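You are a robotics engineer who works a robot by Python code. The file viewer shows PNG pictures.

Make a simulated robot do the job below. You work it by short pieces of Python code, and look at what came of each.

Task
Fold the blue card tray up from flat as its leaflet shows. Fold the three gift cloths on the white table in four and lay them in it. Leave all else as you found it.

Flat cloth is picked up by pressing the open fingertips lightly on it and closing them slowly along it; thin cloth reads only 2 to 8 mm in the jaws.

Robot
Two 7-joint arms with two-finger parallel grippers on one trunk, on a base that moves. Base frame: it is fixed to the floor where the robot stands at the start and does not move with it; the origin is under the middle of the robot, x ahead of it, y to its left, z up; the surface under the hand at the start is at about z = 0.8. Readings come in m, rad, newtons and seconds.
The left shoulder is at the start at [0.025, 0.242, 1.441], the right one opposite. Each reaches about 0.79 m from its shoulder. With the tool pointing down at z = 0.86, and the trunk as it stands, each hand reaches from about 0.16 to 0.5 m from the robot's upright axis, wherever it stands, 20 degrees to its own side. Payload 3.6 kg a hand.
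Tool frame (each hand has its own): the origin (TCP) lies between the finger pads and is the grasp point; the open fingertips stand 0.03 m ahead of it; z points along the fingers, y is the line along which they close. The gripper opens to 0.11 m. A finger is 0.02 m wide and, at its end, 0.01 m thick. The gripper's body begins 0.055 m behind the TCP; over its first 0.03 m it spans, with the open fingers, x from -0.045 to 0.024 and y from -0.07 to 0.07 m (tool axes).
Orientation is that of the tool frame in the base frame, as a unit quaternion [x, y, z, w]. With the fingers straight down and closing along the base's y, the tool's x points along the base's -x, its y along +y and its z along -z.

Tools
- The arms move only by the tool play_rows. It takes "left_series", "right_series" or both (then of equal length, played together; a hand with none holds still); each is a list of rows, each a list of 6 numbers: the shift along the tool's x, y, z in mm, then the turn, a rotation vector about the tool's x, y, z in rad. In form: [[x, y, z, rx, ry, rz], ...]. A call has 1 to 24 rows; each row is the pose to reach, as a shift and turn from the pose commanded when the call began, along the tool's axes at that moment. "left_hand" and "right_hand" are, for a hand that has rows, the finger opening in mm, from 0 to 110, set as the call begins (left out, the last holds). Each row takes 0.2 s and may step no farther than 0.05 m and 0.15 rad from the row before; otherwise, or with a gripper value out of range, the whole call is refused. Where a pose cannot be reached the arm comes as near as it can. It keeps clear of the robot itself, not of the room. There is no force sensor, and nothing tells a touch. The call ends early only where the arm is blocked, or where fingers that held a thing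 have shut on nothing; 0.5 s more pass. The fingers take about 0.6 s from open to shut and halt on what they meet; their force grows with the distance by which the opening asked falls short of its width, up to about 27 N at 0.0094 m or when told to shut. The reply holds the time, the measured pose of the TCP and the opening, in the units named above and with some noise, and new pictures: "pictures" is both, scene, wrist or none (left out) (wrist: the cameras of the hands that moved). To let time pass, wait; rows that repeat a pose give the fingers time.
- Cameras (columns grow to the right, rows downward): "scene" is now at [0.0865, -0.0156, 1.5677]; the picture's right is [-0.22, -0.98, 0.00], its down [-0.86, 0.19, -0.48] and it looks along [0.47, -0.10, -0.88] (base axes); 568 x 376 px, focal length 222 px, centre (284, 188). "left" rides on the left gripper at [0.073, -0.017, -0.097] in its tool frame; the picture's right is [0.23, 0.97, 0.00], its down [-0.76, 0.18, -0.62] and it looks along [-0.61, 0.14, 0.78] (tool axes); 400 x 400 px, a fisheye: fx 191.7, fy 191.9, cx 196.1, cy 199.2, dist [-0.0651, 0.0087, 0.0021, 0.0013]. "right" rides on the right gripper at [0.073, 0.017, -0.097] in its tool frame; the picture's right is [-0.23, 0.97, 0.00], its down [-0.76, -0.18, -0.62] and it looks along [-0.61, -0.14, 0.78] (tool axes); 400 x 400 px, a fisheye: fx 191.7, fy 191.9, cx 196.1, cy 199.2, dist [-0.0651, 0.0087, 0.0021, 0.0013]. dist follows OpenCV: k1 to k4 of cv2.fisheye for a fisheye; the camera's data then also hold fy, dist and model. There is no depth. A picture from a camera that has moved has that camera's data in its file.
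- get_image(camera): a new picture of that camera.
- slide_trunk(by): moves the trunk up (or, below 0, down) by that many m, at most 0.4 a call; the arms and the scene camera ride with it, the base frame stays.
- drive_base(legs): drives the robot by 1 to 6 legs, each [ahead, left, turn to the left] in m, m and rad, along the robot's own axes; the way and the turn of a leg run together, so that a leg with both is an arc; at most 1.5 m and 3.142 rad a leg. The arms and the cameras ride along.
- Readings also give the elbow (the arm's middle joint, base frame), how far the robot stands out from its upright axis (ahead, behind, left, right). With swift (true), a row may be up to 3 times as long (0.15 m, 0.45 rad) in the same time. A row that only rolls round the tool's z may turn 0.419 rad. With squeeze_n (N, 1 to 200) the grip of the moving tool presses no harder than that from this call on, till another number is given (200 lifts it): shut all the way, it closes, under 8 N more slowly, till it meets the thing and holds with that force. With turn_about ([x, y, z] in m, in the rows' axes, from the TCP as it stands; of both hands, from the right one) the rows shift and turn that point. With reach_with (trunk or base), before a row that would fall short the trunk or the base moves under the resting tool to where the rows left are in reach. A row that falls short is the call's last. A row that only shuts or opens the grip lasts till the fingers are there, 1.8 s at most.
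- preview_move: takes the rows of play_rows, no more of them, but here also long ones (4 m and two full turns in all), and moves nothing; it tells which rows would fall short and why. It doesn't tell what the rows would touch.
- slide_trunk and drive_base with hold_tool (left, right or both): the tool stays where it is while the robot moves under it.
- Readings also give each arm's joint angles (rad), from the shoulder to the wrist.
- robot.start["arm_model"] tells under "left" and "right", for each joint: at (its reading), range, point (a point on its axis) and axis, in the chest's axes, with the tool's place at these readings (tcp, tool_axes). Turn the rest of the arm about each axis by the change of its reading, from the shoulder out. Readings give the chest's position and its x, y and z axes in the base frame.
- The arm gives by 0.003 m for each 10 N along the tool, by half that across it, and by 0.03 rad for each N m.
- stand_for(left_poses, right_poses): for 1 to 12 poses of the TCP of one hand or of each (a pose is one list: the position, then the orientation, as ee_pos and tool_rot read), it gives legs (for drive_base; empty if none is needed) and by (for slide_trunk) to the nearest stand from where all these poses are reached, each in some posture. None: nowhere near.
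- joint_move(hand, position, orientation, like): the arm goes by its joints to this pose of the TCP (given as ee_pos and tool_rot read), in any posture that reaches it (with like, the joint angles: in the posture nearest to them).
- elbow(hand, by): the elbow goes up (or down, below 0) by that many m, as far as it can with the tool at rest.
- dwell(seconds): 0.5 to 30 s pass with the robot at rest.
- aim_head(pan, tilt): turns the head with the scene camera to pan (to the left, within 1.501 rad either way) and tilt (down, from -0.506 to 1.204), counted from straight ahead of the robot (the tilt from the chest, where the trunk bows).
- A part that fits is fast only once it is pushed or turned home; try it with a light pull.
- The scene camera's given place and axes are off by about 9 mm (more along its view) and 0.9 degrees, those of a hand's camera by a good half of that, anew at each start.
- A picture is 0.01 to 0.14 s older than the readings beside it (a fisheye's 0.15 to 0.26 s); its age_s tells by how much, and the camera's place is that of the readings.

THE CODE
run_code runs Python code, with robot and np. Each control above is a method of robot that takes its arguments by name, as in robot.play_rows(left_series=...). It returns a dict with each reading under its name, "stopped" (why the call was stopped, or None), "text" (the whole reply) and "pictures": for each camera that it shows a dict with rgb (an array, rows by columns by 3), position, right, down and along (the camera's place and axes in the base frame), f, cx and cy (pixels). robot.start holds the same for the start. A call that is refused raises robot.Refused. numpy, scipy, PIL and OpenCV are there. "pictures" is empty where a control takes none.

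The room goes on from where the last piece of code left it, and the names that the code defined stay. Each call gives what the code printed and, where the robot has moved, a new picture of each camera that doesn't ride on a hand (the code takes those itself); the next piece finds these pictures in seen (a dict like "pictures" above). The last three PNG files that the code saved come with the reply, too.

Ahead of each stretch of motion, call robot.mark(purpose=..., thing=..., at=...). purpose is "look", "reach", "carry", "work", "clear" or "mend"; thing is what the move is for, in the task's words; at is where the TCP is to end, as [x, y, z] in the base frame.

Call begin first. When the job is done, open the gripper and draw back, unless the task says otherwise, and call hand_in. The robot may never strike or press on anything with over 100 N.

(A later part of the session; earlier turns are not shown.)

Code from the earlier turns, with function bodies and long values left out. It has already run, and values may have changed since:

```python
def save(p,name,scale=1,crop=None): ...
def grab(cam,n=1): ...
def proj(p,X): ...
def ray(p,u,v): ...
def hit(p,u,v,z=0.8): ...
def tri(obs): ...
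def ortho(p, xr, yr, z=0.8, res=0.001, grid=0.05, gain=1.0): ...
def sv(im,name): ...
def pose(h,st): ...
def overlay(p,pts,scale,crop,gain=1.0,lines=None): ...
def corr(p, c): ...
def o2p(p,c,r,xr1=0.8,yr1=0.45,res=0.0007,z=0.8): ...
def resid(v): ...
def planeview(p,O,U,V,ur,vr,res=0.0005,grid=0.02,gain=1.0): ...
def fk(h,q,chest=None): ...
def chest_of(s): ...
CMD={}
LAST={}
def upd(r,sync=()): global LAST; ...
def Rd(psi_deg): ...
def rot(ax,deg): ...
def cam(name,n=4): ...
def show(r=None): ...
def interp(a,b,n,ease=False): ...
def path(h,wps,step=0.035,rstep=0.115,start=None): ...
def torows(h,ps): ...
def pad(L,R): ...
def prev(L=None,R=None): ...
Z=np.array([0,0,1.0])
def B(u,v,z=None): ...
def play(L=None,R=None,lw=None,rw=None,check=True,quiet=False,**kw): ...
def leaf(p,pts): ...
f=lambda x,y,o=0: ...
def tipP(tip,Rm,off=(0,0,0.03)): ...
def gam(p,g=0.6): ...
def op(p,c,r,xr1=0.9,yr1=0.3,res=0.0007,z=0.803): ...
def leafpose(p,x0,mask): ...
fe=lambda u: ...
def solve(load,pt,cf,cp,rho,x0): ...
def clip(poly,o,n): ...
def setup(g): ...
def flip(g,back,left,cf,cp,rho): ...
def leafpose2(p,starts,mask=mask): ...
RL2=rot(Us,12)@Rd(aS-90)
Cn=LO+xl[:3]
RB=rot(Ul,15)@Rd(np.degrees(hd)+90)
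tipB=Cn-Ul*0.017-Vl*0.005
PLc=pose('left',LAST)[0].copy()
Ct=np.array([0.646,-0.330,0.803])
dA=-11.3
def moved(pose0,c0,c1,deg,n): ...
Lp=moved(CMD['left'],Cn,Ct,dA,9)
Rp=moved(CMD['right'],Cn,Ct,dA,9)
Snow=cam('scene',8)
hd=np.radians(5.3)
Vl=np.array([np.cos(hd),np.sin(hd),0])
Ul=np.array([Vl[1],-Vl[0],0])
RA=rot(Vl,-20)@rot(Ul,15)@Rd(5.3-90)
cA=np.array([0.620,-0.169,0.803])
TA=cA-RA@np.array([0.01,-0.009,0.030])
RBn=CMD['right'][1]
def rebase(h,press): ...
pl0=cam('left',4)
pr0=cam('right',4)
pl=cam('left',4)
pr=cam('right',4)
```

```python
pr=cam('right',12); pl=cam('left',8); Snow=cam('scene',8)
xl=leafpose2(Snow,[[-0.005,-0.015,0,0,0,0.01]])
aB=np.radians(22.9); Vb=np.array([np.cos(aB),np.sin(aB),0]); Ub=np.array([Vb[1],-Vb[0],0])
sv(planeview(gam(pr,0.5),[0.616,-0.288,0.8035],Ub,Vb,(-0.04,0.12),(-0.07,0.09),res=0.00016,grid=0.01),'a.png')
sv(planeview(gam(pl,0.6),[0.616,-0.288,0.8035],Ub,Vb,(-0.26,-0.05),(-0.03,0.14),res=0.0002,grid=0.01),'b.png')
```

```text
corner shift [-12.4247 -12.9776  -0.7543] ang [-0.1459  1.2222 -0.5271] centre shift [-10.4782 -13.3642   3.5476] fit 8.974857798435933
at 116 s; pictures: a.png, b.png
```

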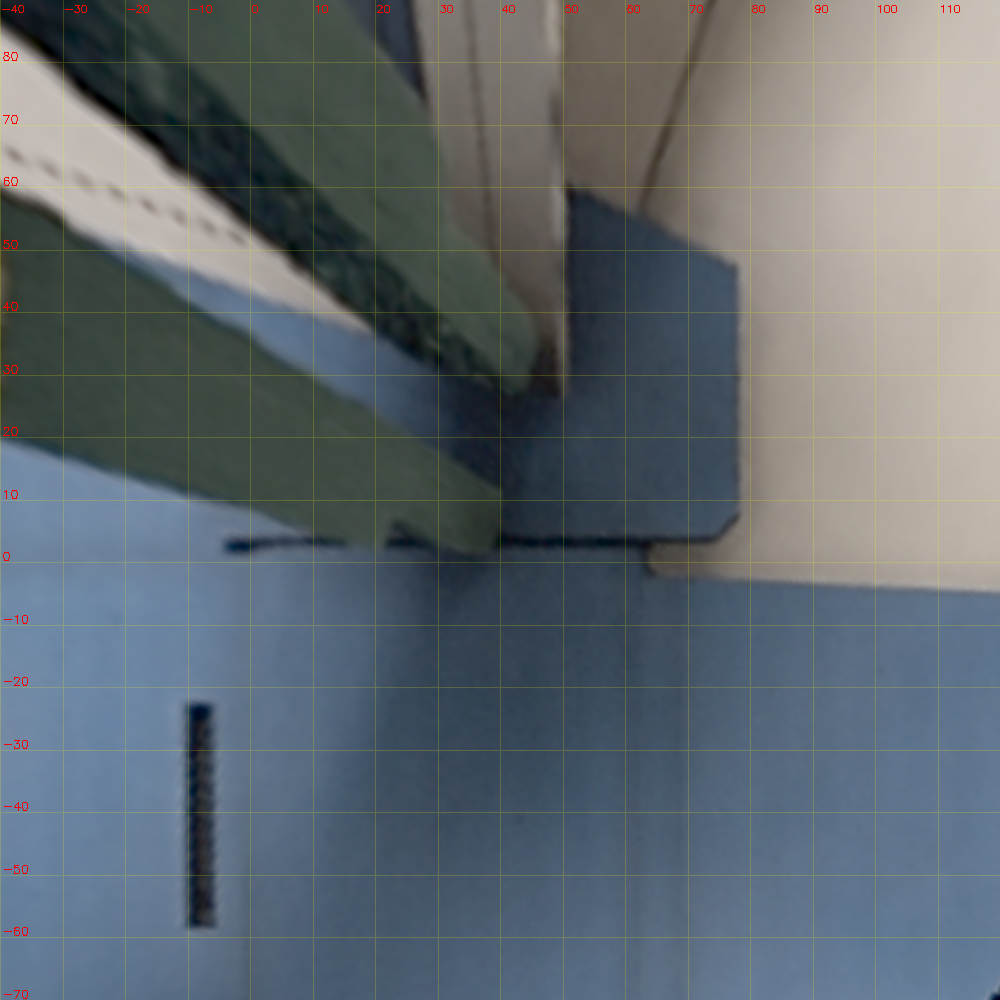

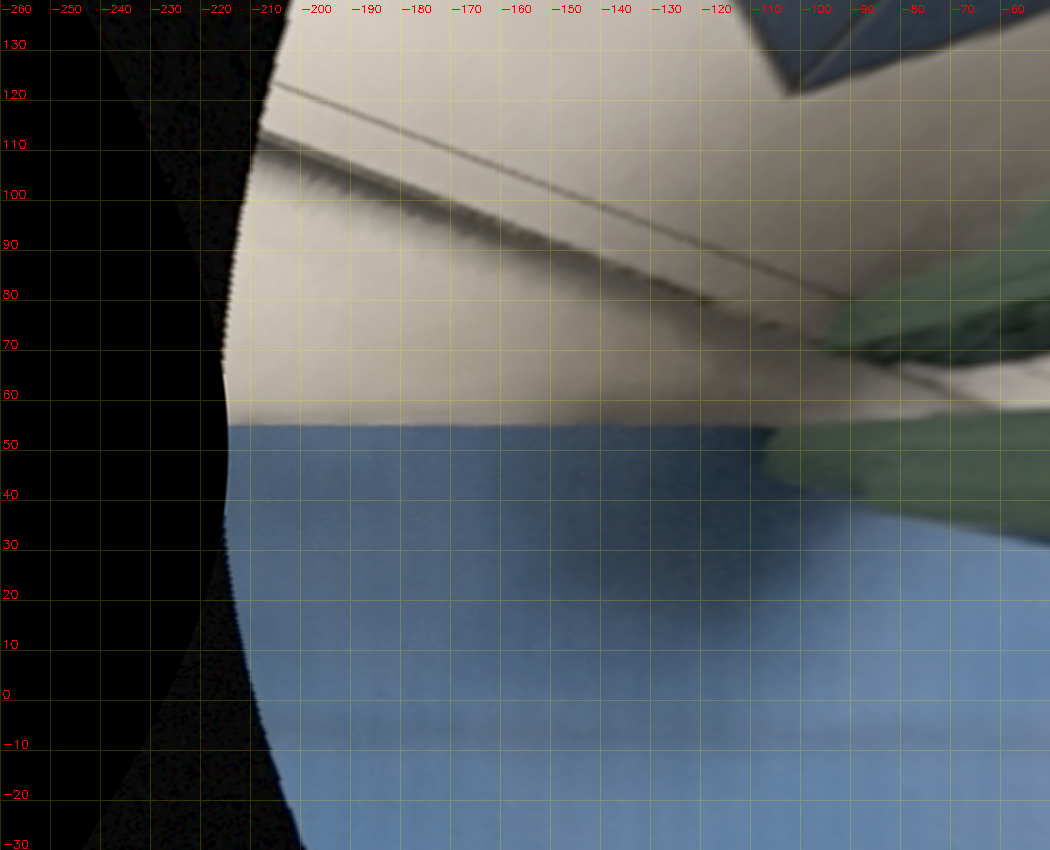

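```python
play([CMD['left']],lw=13,quiet=True,check=False); print(LAST['left_width'],LAST['right_width'])
for i in range(4):
    r=robot.dwell(seconds=15); upd(r); print(r['t'],r['left_width'],r['right_width'])
show()
pr=cam('right',8)
sv(planeview(gam(pr,0.5),[0.616,-0.288,0.8035],Ub,Vb,(-0.04,0.12),(-0.07,0.09),res=0.00016,grid=0.01),'a.png')
```

```text
0.0132 0.012
133.4 0.0111 0.0121
148.5 0.0114 0.013
163.6 0.0116 0.0138
178.7 0.0116 0.0168
left [ 0.6232 -0.1678  0.8377] err mm [-1.6 -0.8 14. ] rot err [-0.01  -0.014 -0.009] w 0.0116 elbow [0.409, 0.131, 1.0271] q [0.827, -0.262, -1.164, 1.045, 0.845, -1.365, 0.002]
right [ 0.6373 -0.314   0.8392] err mm [-2.2  0.7 12.5] rot err [ 0.003 -0.005 -0.004] w 0.0168 elbow [0.3238, -0.2399, 0.94] q [0.307, -0.077, 0.347, 1.789, 2.367, 2.114, 0.504]
t 178.7 stopped None base [0.1612, -0.0244, 0.083] out [0.49, 0.3, 0.31, 0.43] chest [0.1926, -0.0191, 1.2414]
at 180 s; pictures: scene, a.png
```

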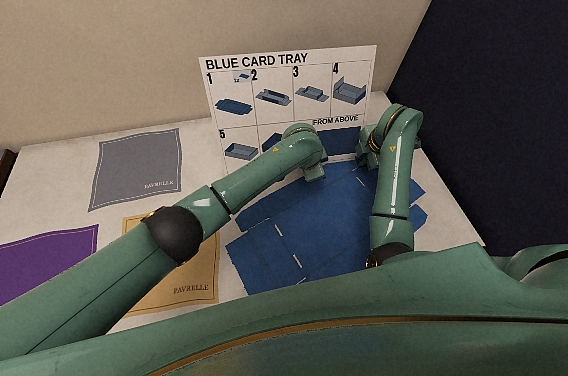

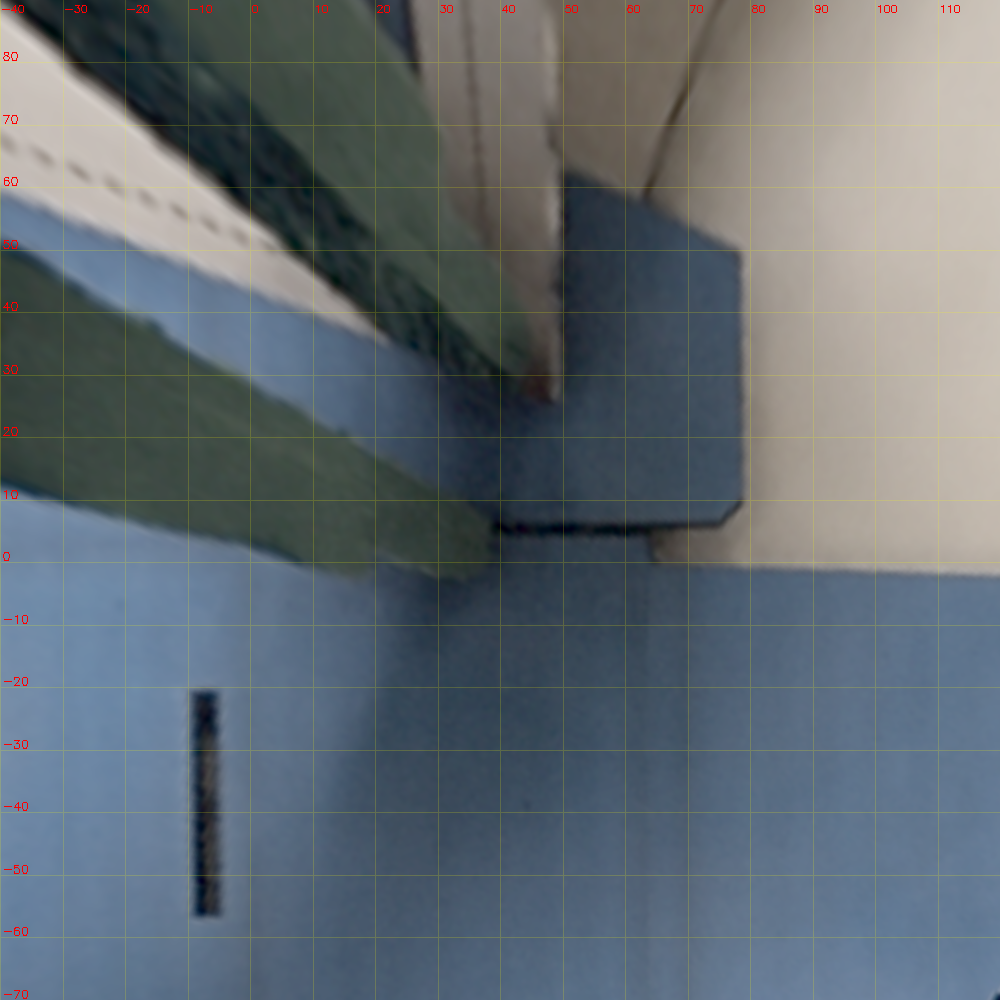

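```python
Ob=np.array([0.616,-0.288,0.8035]); hd=np.radians(3.0); Vl=np.array([np.cos(hd),np.sin(hd),0]); Ul=np.array([Vl[1],-Vl[0],0])
RE=rot(Vl,10)@rot(Ul,22)@Rd(93); print(RE)
cE=Ob+Ub*0.074+Vb*0.022; TE=cE-RE@np.array([0.01,0.009,0.030]); print(TE)
robot.mark(purpose='mend',thing='leaflet',at=list(TE))
Pm=pose('right',LAST)[0]
play(None,path('right',[(Pm+Z*0.012-Vl*0.004,None,2)]),rw=12,quiet=True)
play(None,path('right',[(TE+Z*0.014-Vl*0.02,RE,3),(TE+Z*0.010,RE,2)]),rw=0)
pr=cam('right',10); save(gam(pr,0.45),'r.png',7,(60,100,240,230))
```

```text
[[ 0.0515 -0.9293  0.3657]
 [-0.9835  0.0164  0.1804]
 [-0.1736 -0.3689 -0.9131]]
[ 0.6619 -0.3433  0.8359]
left [ 0.6237 -0.1679  0.8377] err mm [-1.1 -0.9 14. ] rot err [-0.007 -0.008 -0.01 ] w 0.0118 elbow [0.409, 0.131, 1.0271] q [0.827, -0.262, -1.162, 1.051, 0.85, -1.375, 0.005]
right [ 0.6611 -0.3443  0.8452] err mm [-0.8 -1.  -0.7] rot err [ 0.001 -0.002  0.001] w 0.0 elbow [0.3491, -0.24, 0.949] q [0.401, -0.087, 0.578, 1.71, 2.56, 2.053, 0.396]
t 182.6 stopped None base [0.1612, -0.0244, 0.083] out [0.5, 0.3, 0.31, 0.48] chest [0.1949, -0.02, 1.2417]
at 183 s; pictures: scene, r.png
```

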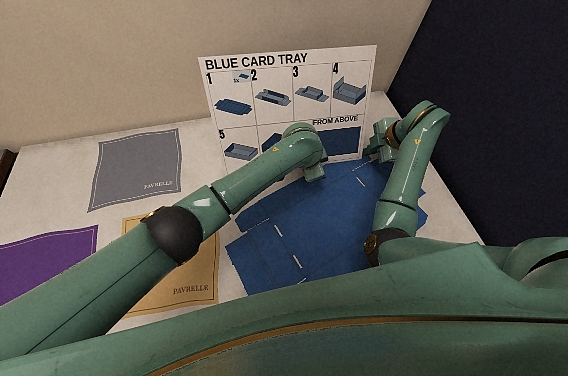

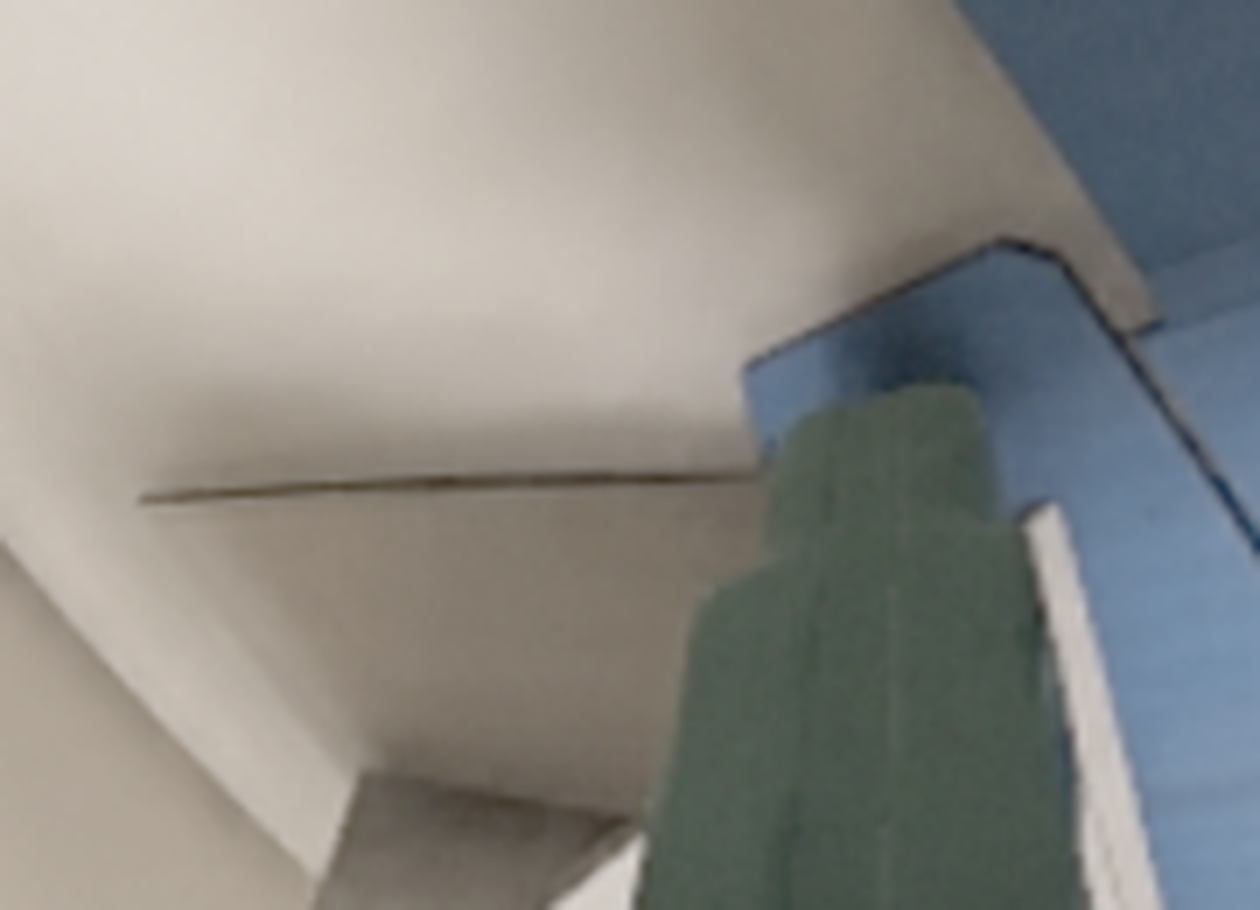

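```python
TE2=TE+Ub*0.002
play(None,path('right',[(TE2+Z*0.002,RE,1),(TE2-Z*0.016,RE,6)]))
pr=cam('right',10); save(gam(pr,0.45),'r.png',7,(60,100,240,230))
Snow=cam('scene',8); xl=leafpose2(Snow,[[-0.012,-0.013,0,0,0.02,-0.02]])
```

```text
left [ 0.6232 -0.1678  0.8377] err mm [-1.6 -0.8 14. ] rot err [-0.012 -0.017 -0.009] w 0.0112 elbow [0.409, 0.1299, 1.028] q [0.827, -0.264, -1.164, 1.038, 0.841, -1.353, -0.003]
right [ 0.6617 -0.3446  0.837 ] err mm [-1.   0.6 17.1] rot err [-0.004 -0.025 -0.001] w 0.0 elbow [0.349, -0.2339, 0.9491] q [0.403, -0.11, 0.609, 1.686, 2.588, 1.979, 0.394]
t 184.1 stopped None base [0.1613, -0.0244, 0.082] out [0.5, 0.3, 0.31, 0.47] chest [0.1916, -0.0183, 1.2424]
corner shift [-13.2409 -12.1336  -0.83  ] ang [-0.1177  1.392  -2.0016] centre shift [ -5.8901 -13.5829   4.0906] fit 7.592409309956933
at 184 s; pictures: scene, r.png
```

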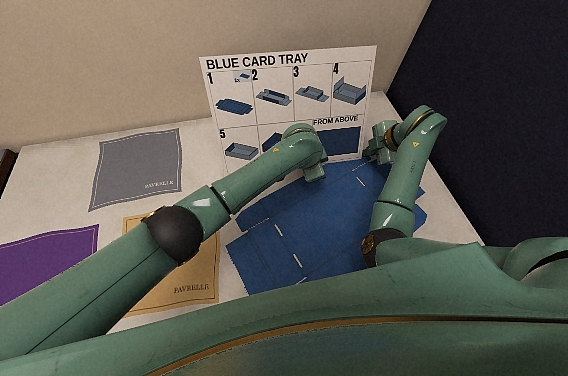

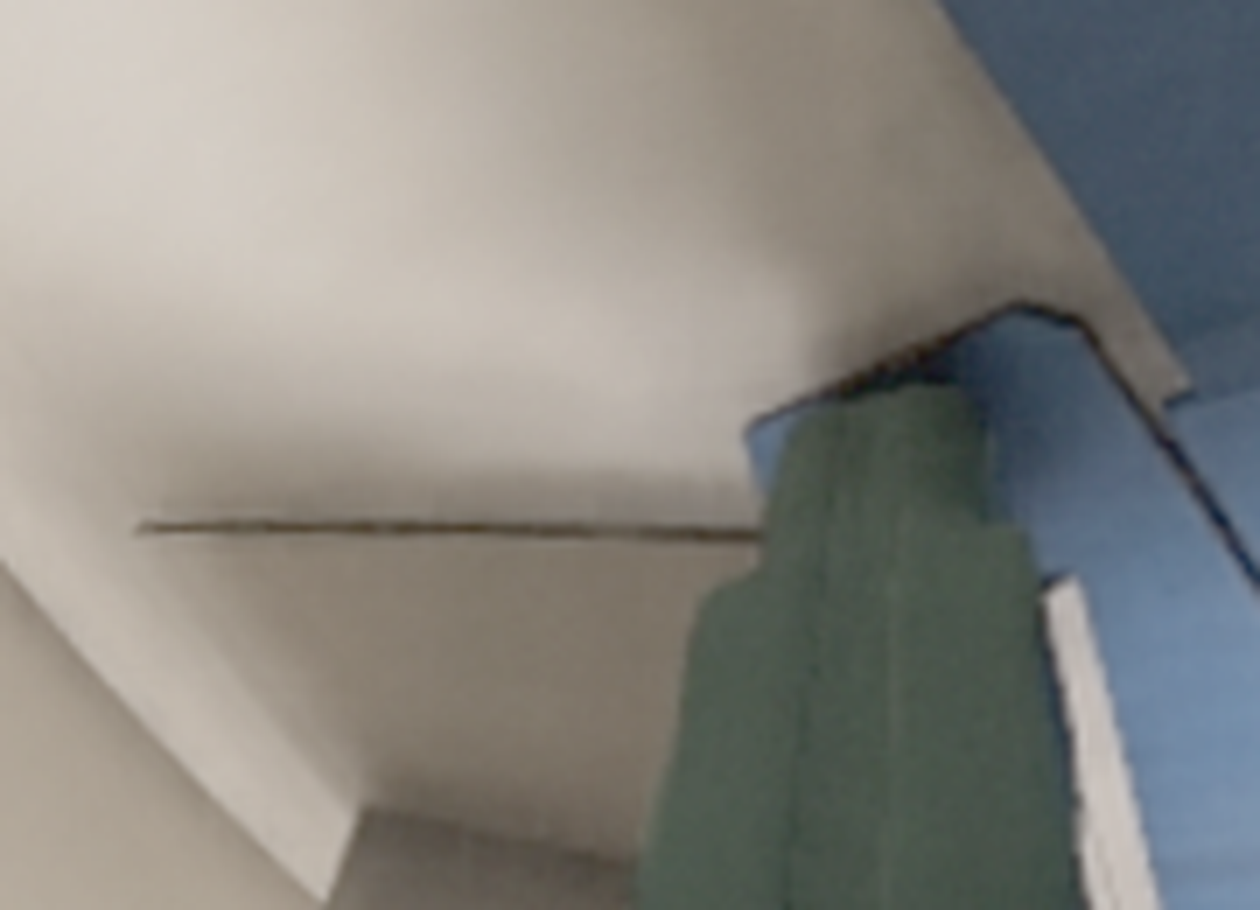

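```python
hd=np.radians(1.8); Vl=np.array([np.cos(hd),np.sin(hd),0]); Ul=np.array([Vl[1],-Vl[0],0])
RF=rot(Vl,-45)@rot(Ul,15)@Rd(1.8-90); print(RF)
cF=np.array([0.707,0.078,0.812]); TF=cF-RF@np.array([0.01,-0.005,0.030]); print(TF)
robot.mark(purpose='mend',thing='leaflet',at=list(TF-Z*0.012))
Pm=pose('left',LAST)[0]
play(path('left',[(Pm+Z*0.018-Vl*0.012,None,2)]),lw=0,quiet=True)
Snow=cam('scene',6); xl=leafpose2(Snow,[[-0.012,-0.013,0,0,0.02,-0.03]])
Lp=path('left',[([0.585,-0.02,0.875],RA,4),([0.61,0.135,0.875],RF,5),(TF+np.array([0,0.04,0.02]),RF,3)])
play(Lp)
pl=cam('left',6); save(gam(pl,0.7),'l.png',2.5)
Snow=cam('scene',6); xl=leafpose2(Snow,[[-0.012,-0.013,0,0,0.02,-0.03]])
```

```text
[[-0.0222  0.9597  0.2801]
 [ 0.7068  0.2133 -0.6745]
 [-0.7071  0.183  -0.683 ]]
[0.7036 0.0922 0.8405]
corner shift [-12.0209 -12.4435  -1.4016] ang [ 0.1993  3.4261 -1.9273] centre shift [ -4.9513 -14.1538  11.1619] fit 8.088737274717843
left [0.7046 0.131  0.8596] err mm [ 1.  -1.2 -0.9] rot err [-0.008  0.003 -0.007] w 0.0 elbow [0.3819, 0.3479, 1.0199] q [0.752, 0.429, -0.747, 1.232, 1.714, -1.19, -0.935]
right [ 0.6626 -0.3455  0.8361] err mm [-0.1 -0.3 16.2] rot err [-0.004 -0.023  0.002] w 0.0 elbow [0.349, -0.235, 0.9489] q [0.403, -0.108, 0.609, 1.686, 2.588, 1.981, 0.393]
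t 188.7 stopped None base [0.1612, -0.0244, 0.083] out [0.6, 0.3, 0.44, 0.48] chest [0.1932, -0.0187, 1.2418]
corner shift [-13.0426 -12.8391  -0.6987] ang [-0.1452  3.427  -1.8737] centre shift [ -6.1317 -14.4979  11.5484] fit 6.562718408092211
at 189 s; pictures: scene, l.png
```

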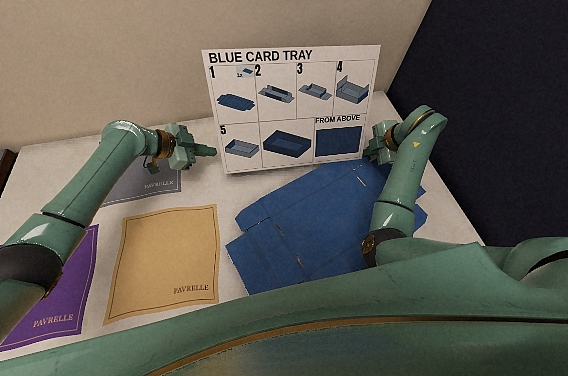

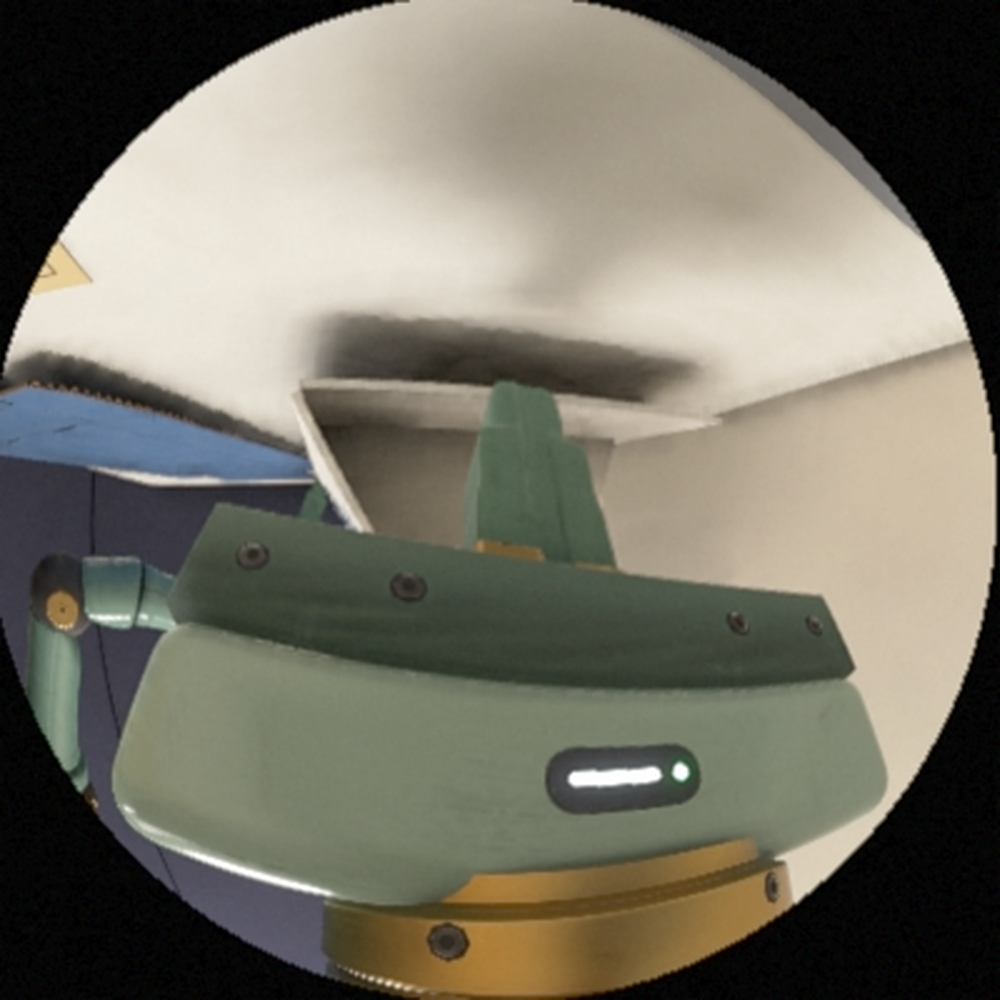

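```python
Lp=path('left',[(TF+np.array([0,0.03,0.028]),RF,1),(TF+np.array([0,-0.002,0.026]),RF,2),(TF+np.array([0,-0.002,0.002]),RF,4)])
play(Lp)
Snow=cam('scene',6); xl=leafpose2(Snow,[[-0.012,-0.013,0,0,0.02,-0.03]])
Lp=path('left',[(TF+np.array([0,-0.002,-0.017]),RF,4)])
play(Lp)
Snow=cam('scene',6); xl=leafpose2(Snow,[[-0.012,-0.013,0,0,0.0,-0.03]])
pl=cam('left',6); save(gam(pl,0.7),'l.png',2.5)
pr=cam('right',10); save(gam(pr,0.45),'r.png',7,(60,100,240,230))
```

```text
left [0.7041 0.0894 0.8415] err mm [ 0.5 -0.8 -1. ] rot err [-0.006  0.002 -0.005] w 0.0 elbow [0.387, 0.3209, 1.0111] q [0.745, 0.339, -0.782, 1.185, 1.62, -1.121, -0.927]
right [ 0.6631 -0.3455  0.8369] err mm [ 0.4 -0.3 17. ] rot err [-0.005 -0.026  0.003] w 0.0 elbow [0.349, -0.235, 0.9489] q [0.403, -0.108, 0.607, 1.688, 2.59, 1.981, 0.391]
t 190.3 stopped None base [0.1612, -0.0244, 0.083] out [0.6, 0.3, 0.41, 0.48] chest [0.1932, -0.0187, 1.2418]
corner shift [-12.616  -13.0424  -0.814 ] ang [-0.0852  1.5083 -1.8085] centre shift [ -5.9715 -14.3574   4.5599] fit 6.474894950151004
left [0.7064 0.0879 0.8355] err mm [ 2.8 -2.3 12. ] rot err [-0.027 -0.014 -0.003] w 0.0 elbow [0.387, 0.3149, 1.009] q [0.738, 0.318, -0.763, 1.136, 1.639, -1.096, -1.0]
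right [ 0.6629 -0.3455  0.8388] err mm [ 0.2 -0.3 18.9] rot err [-0.003 -0.033  0.003] w 0.0 elbow [0.3489, -0.2342, 0.9501] q [0.407, -0.11, 0.611, 1.688, 2.594, 1.974, 0.391]
t 191.4 stopped None base [0.1613, -0.0244, 0.083] out [0.6, 0.3, 0.4, 0.48] chest [0.1912, -0.0192, 1.242]
corner shift [-11.827  -12.9232   0.2387] ang [-0.4525  0.6614 -1.8307] centre shift [ -5.1009 -14.1952   2.2091] fit 6.510040352617163
at 191 s; pictures: scene, l.png, r.png
```

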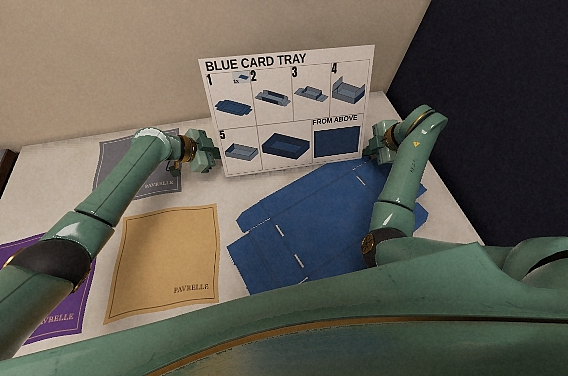

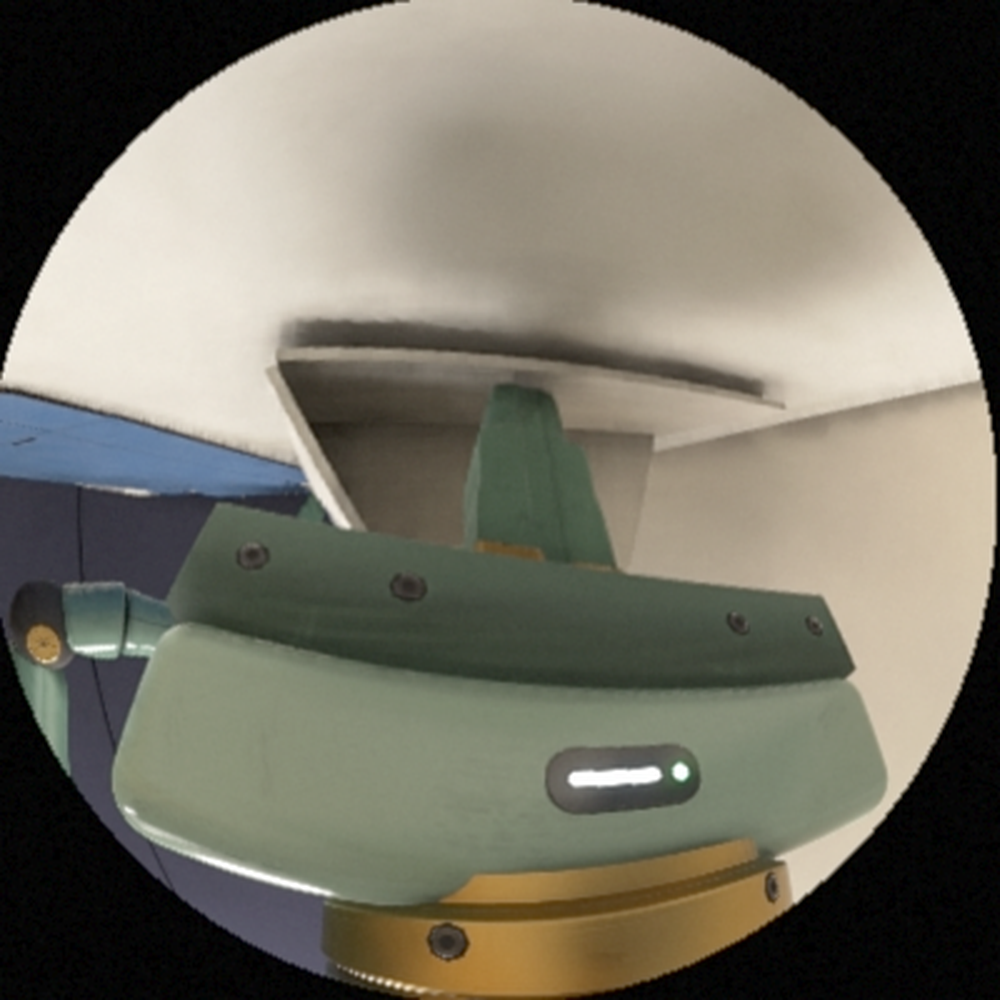

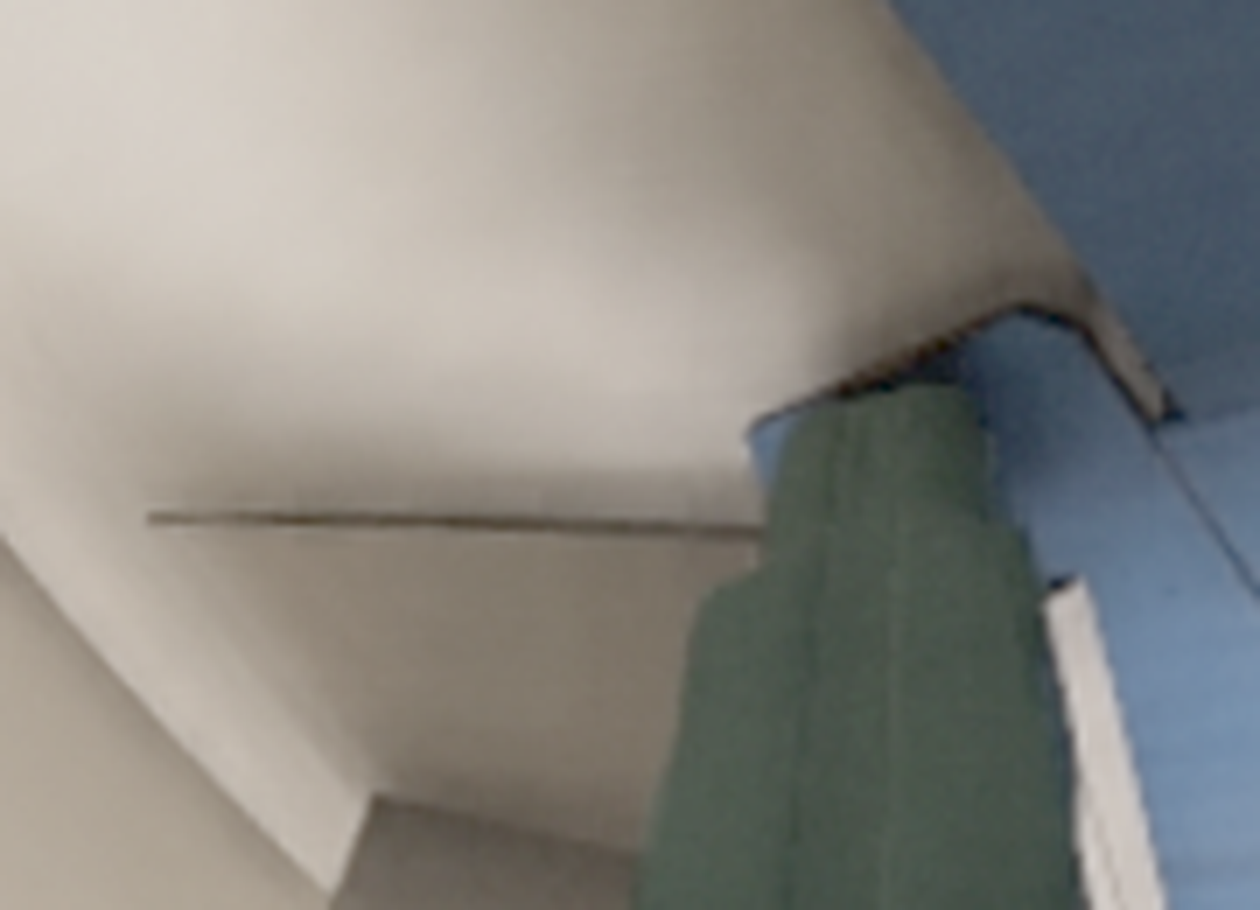

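```python
ps=cam('scene',4); pr=cam('right',4); pl=cam('left',4)
save(ps,'s.png',2); save(pr,'r.png',2); save(pl,'l.png',2)
show()
import inspect
```

```text
left [0.7064 0.0879 0.8355] err mm [ 2.8 -2.3 12. ] rot err [-0.027 -0.014 -0.003] w 0.0 elbow [0.387, 0.3149, 1.009] q [0.738, 0.318, -0.763, 1.136, 1.639, -1.096, -1.0]
right [ 0.6629 -0.3455  0.8388] err mm [ 0.2 -0.3 18.9] rot err [-0.003 -0.033  0.003] w 0.0 elbow [0.3489, -0.2342, 0.9501] q [0.407, -0.11, 0.611, 1.688, 2.594, 1.974, 0.391]
t 191.4 stopped None base [0.1613, -0.0244, 0.083] out [0.6, 0.3, 0.4, 0.48] chest [0.1912, -0.0192, 1.242]
at 191 s; pictures: s.png, r.png, l.png
```

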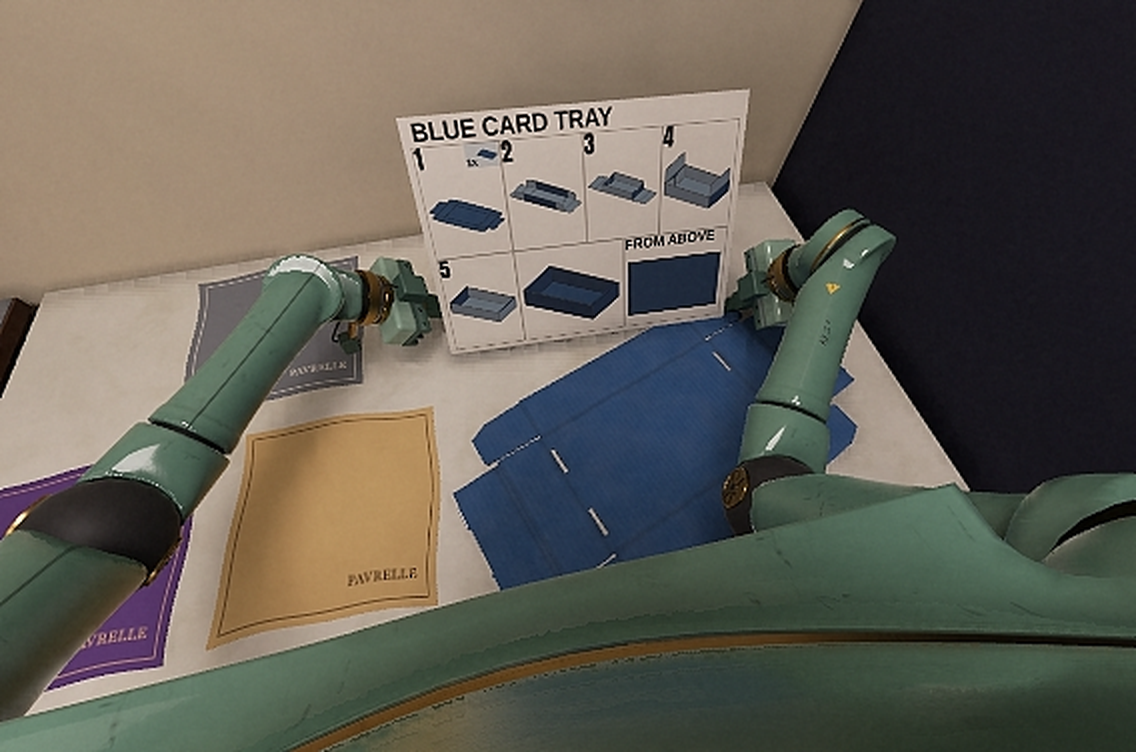

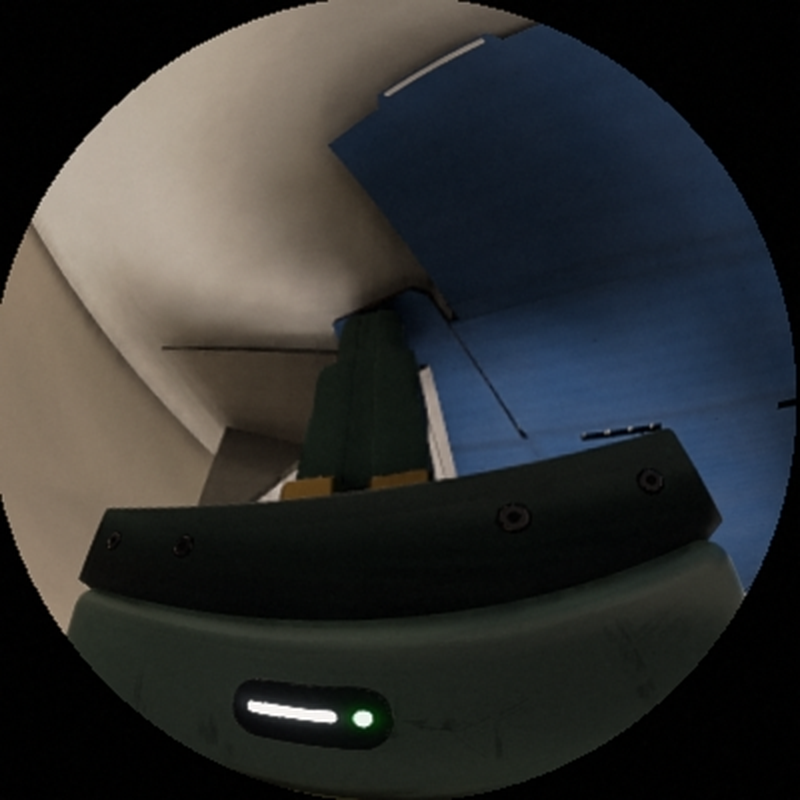

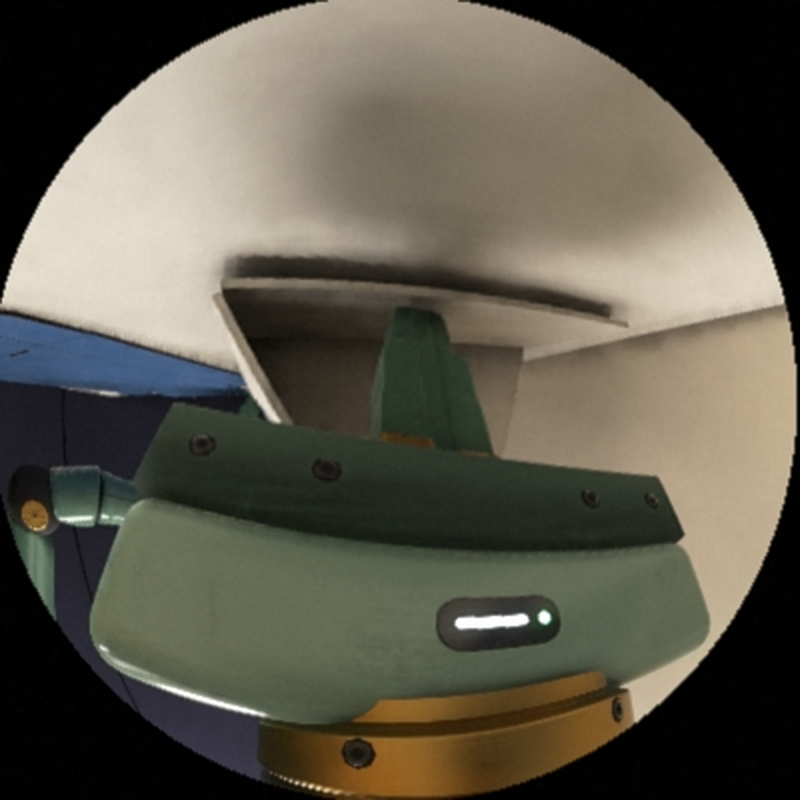

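```python
pl=cam('left',10); pr=cam('right',10); ps=cam('scene',8)
save(gam(pl,0.7),'l.png',6,(90,110,330,230))
save(gam(pr,0.6),'r.png',7,(70,120,280,260))
save(gam(ps,0.8),'s.png',6,(200,110,410,260))
```

```text
at 191 s; pictures: l.png, r.png, s.png
```

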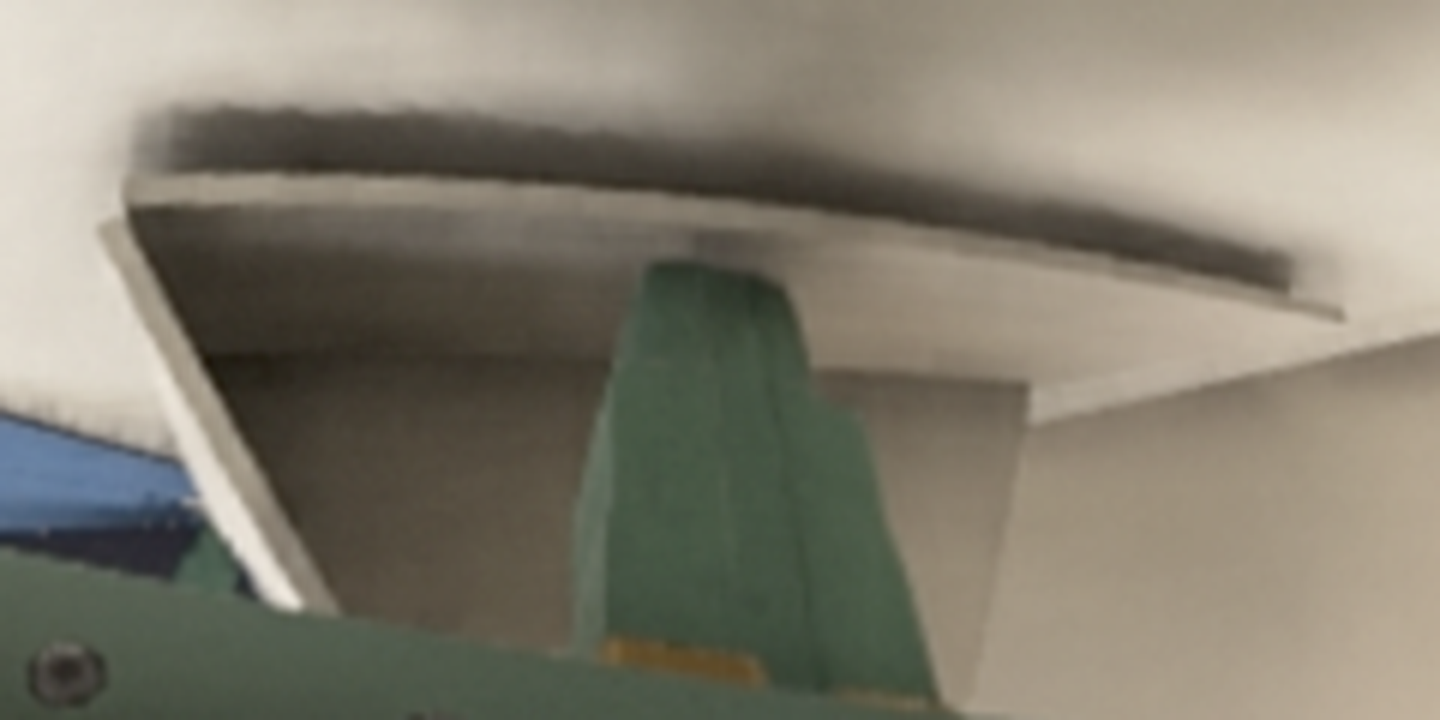

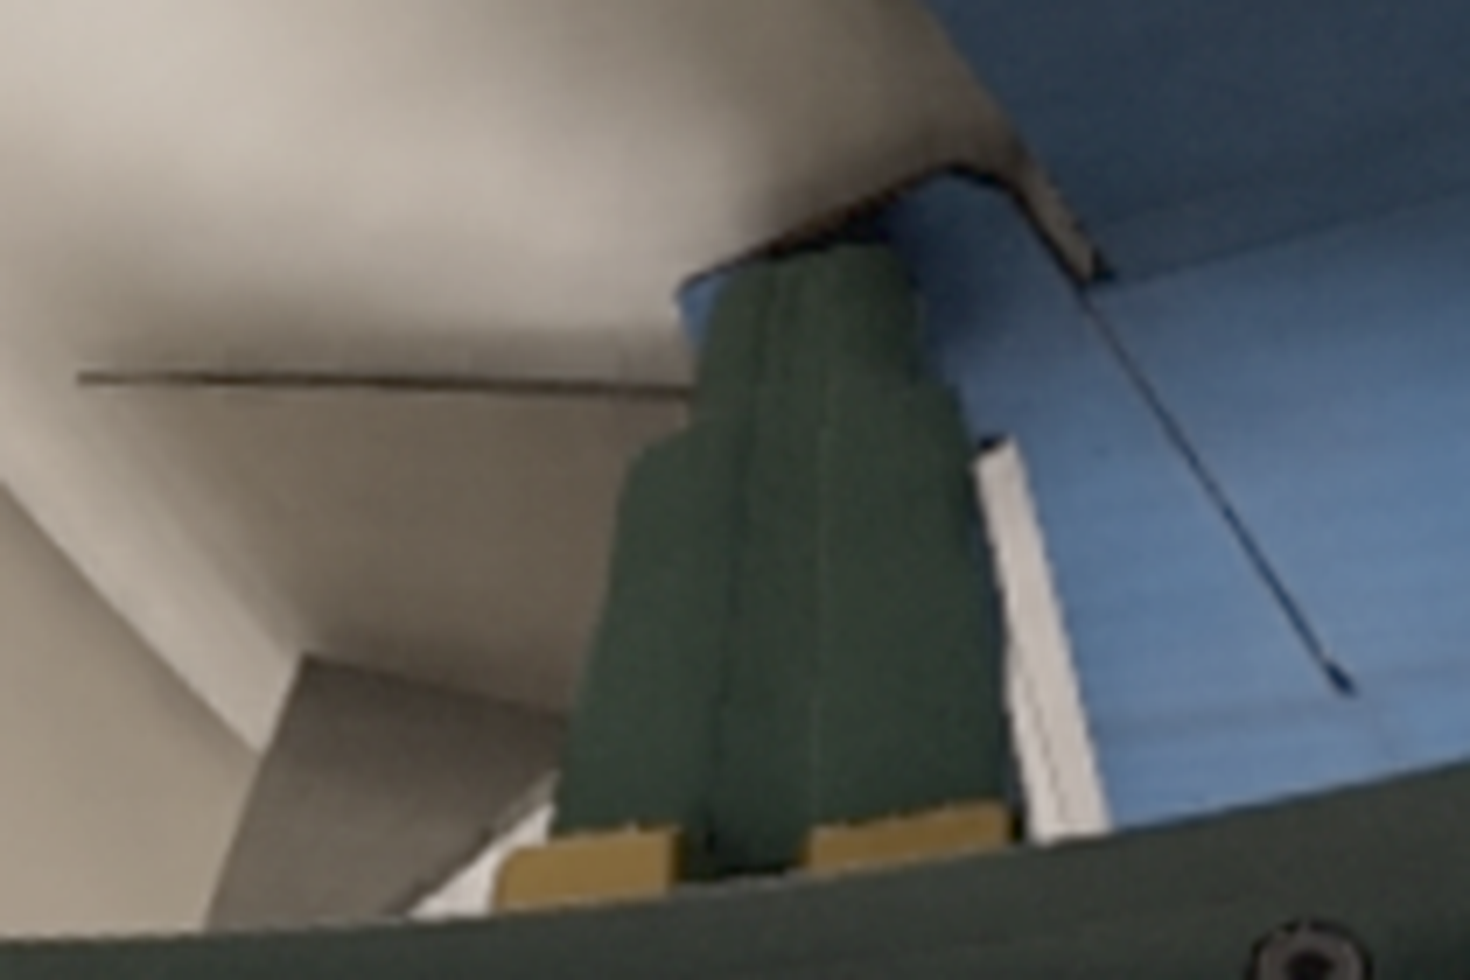

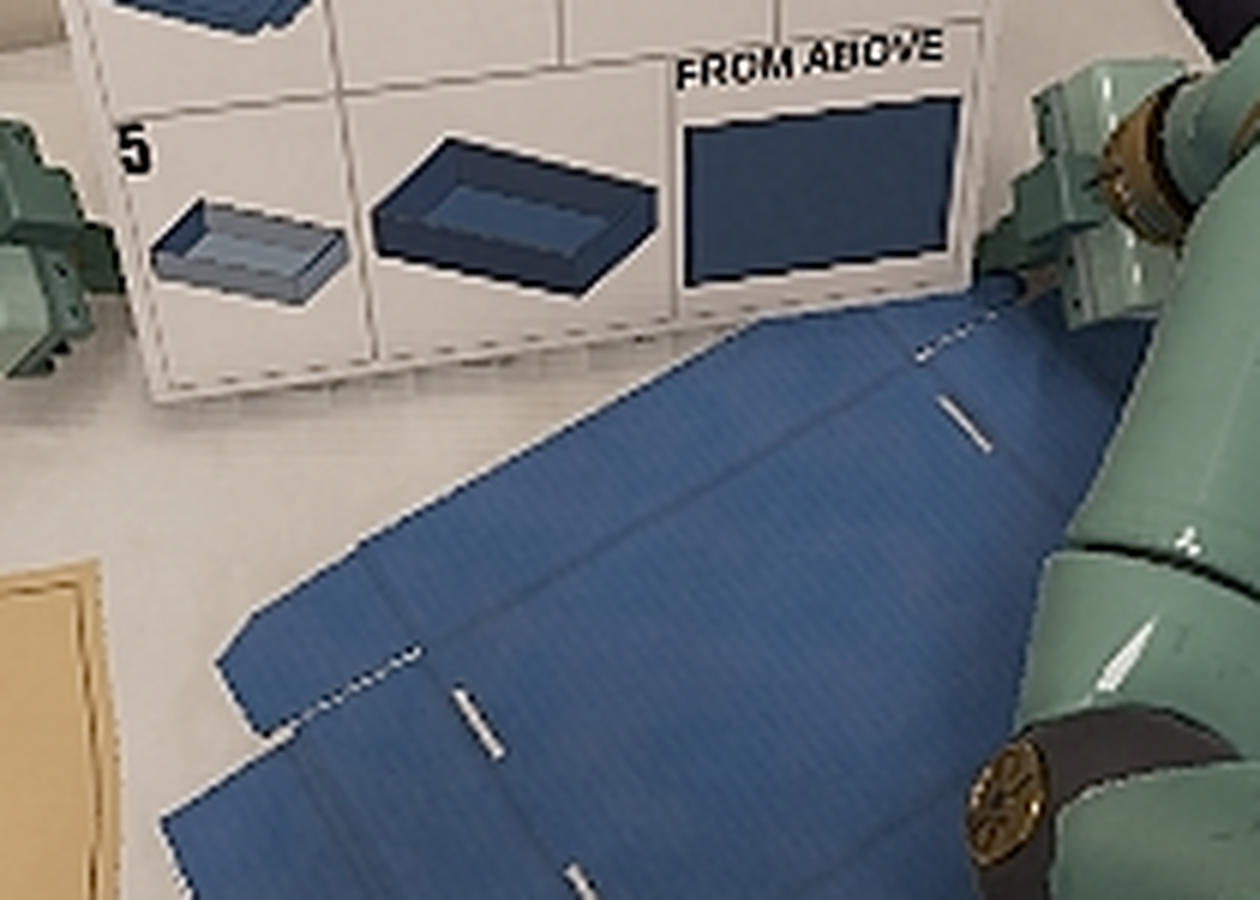

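```python
robot.mark(purpose='mend',thing='card tray wedged in the leaflet stand',at=[0.706,0.088,0.832])
P0=CMD['left'][0].copy()
L=path('left',[(P0-0.005*Z,None,3)])
play(L=L,check=False)
pl=cam('left',6); pr=cam('right',6); ps=cam('scene',6)
save(gam(pl,0.7),'l.png',5,(90,110,330,230))
save(gam(pr,0.6),'r.png',5,(70,120,280,260))
x=leafpose2(ps,[[-0.012,-0.013,0,0,0.01,-0.03]])
```

```text
left [0.7065 0.0879 0.8329] err mm [ 2.9 -2.3 14.4] rot err [-0.031 -0.018 -0.001] w 0.0 elbow [0.3869, 0.3129, 1.0081] q [0.735, 0.312, -0.759, 1.124, 1.642, -1.087, -1.019]
right [ 0.6629 -0.3454  0.8404] err mm [ 0.2 -0.2 20.5] rot err [-0.003 -0.036  0.004] w 0.0 elbow [0.3491, -0.2336, 0.9491] q [0.407, -0.11, 0.609, 1.691, 2.595, 1.976, 0.391]
t 192.3 stopped None base [0.1612, -0.0244, 0.083] out [0.6, 0.3, 0.4, 0.48] chest [0.1908, -0.0191, 1.2419]
corner shift [-11.8165 -12.8867   1.8239] ang [-0.9251  0.1952 -1.832 ] centre shift [ -5.0951 -14.1485   1.6687] fit 6.804551785047997
at 192 s; pictures: scene, l.png, r.png
```

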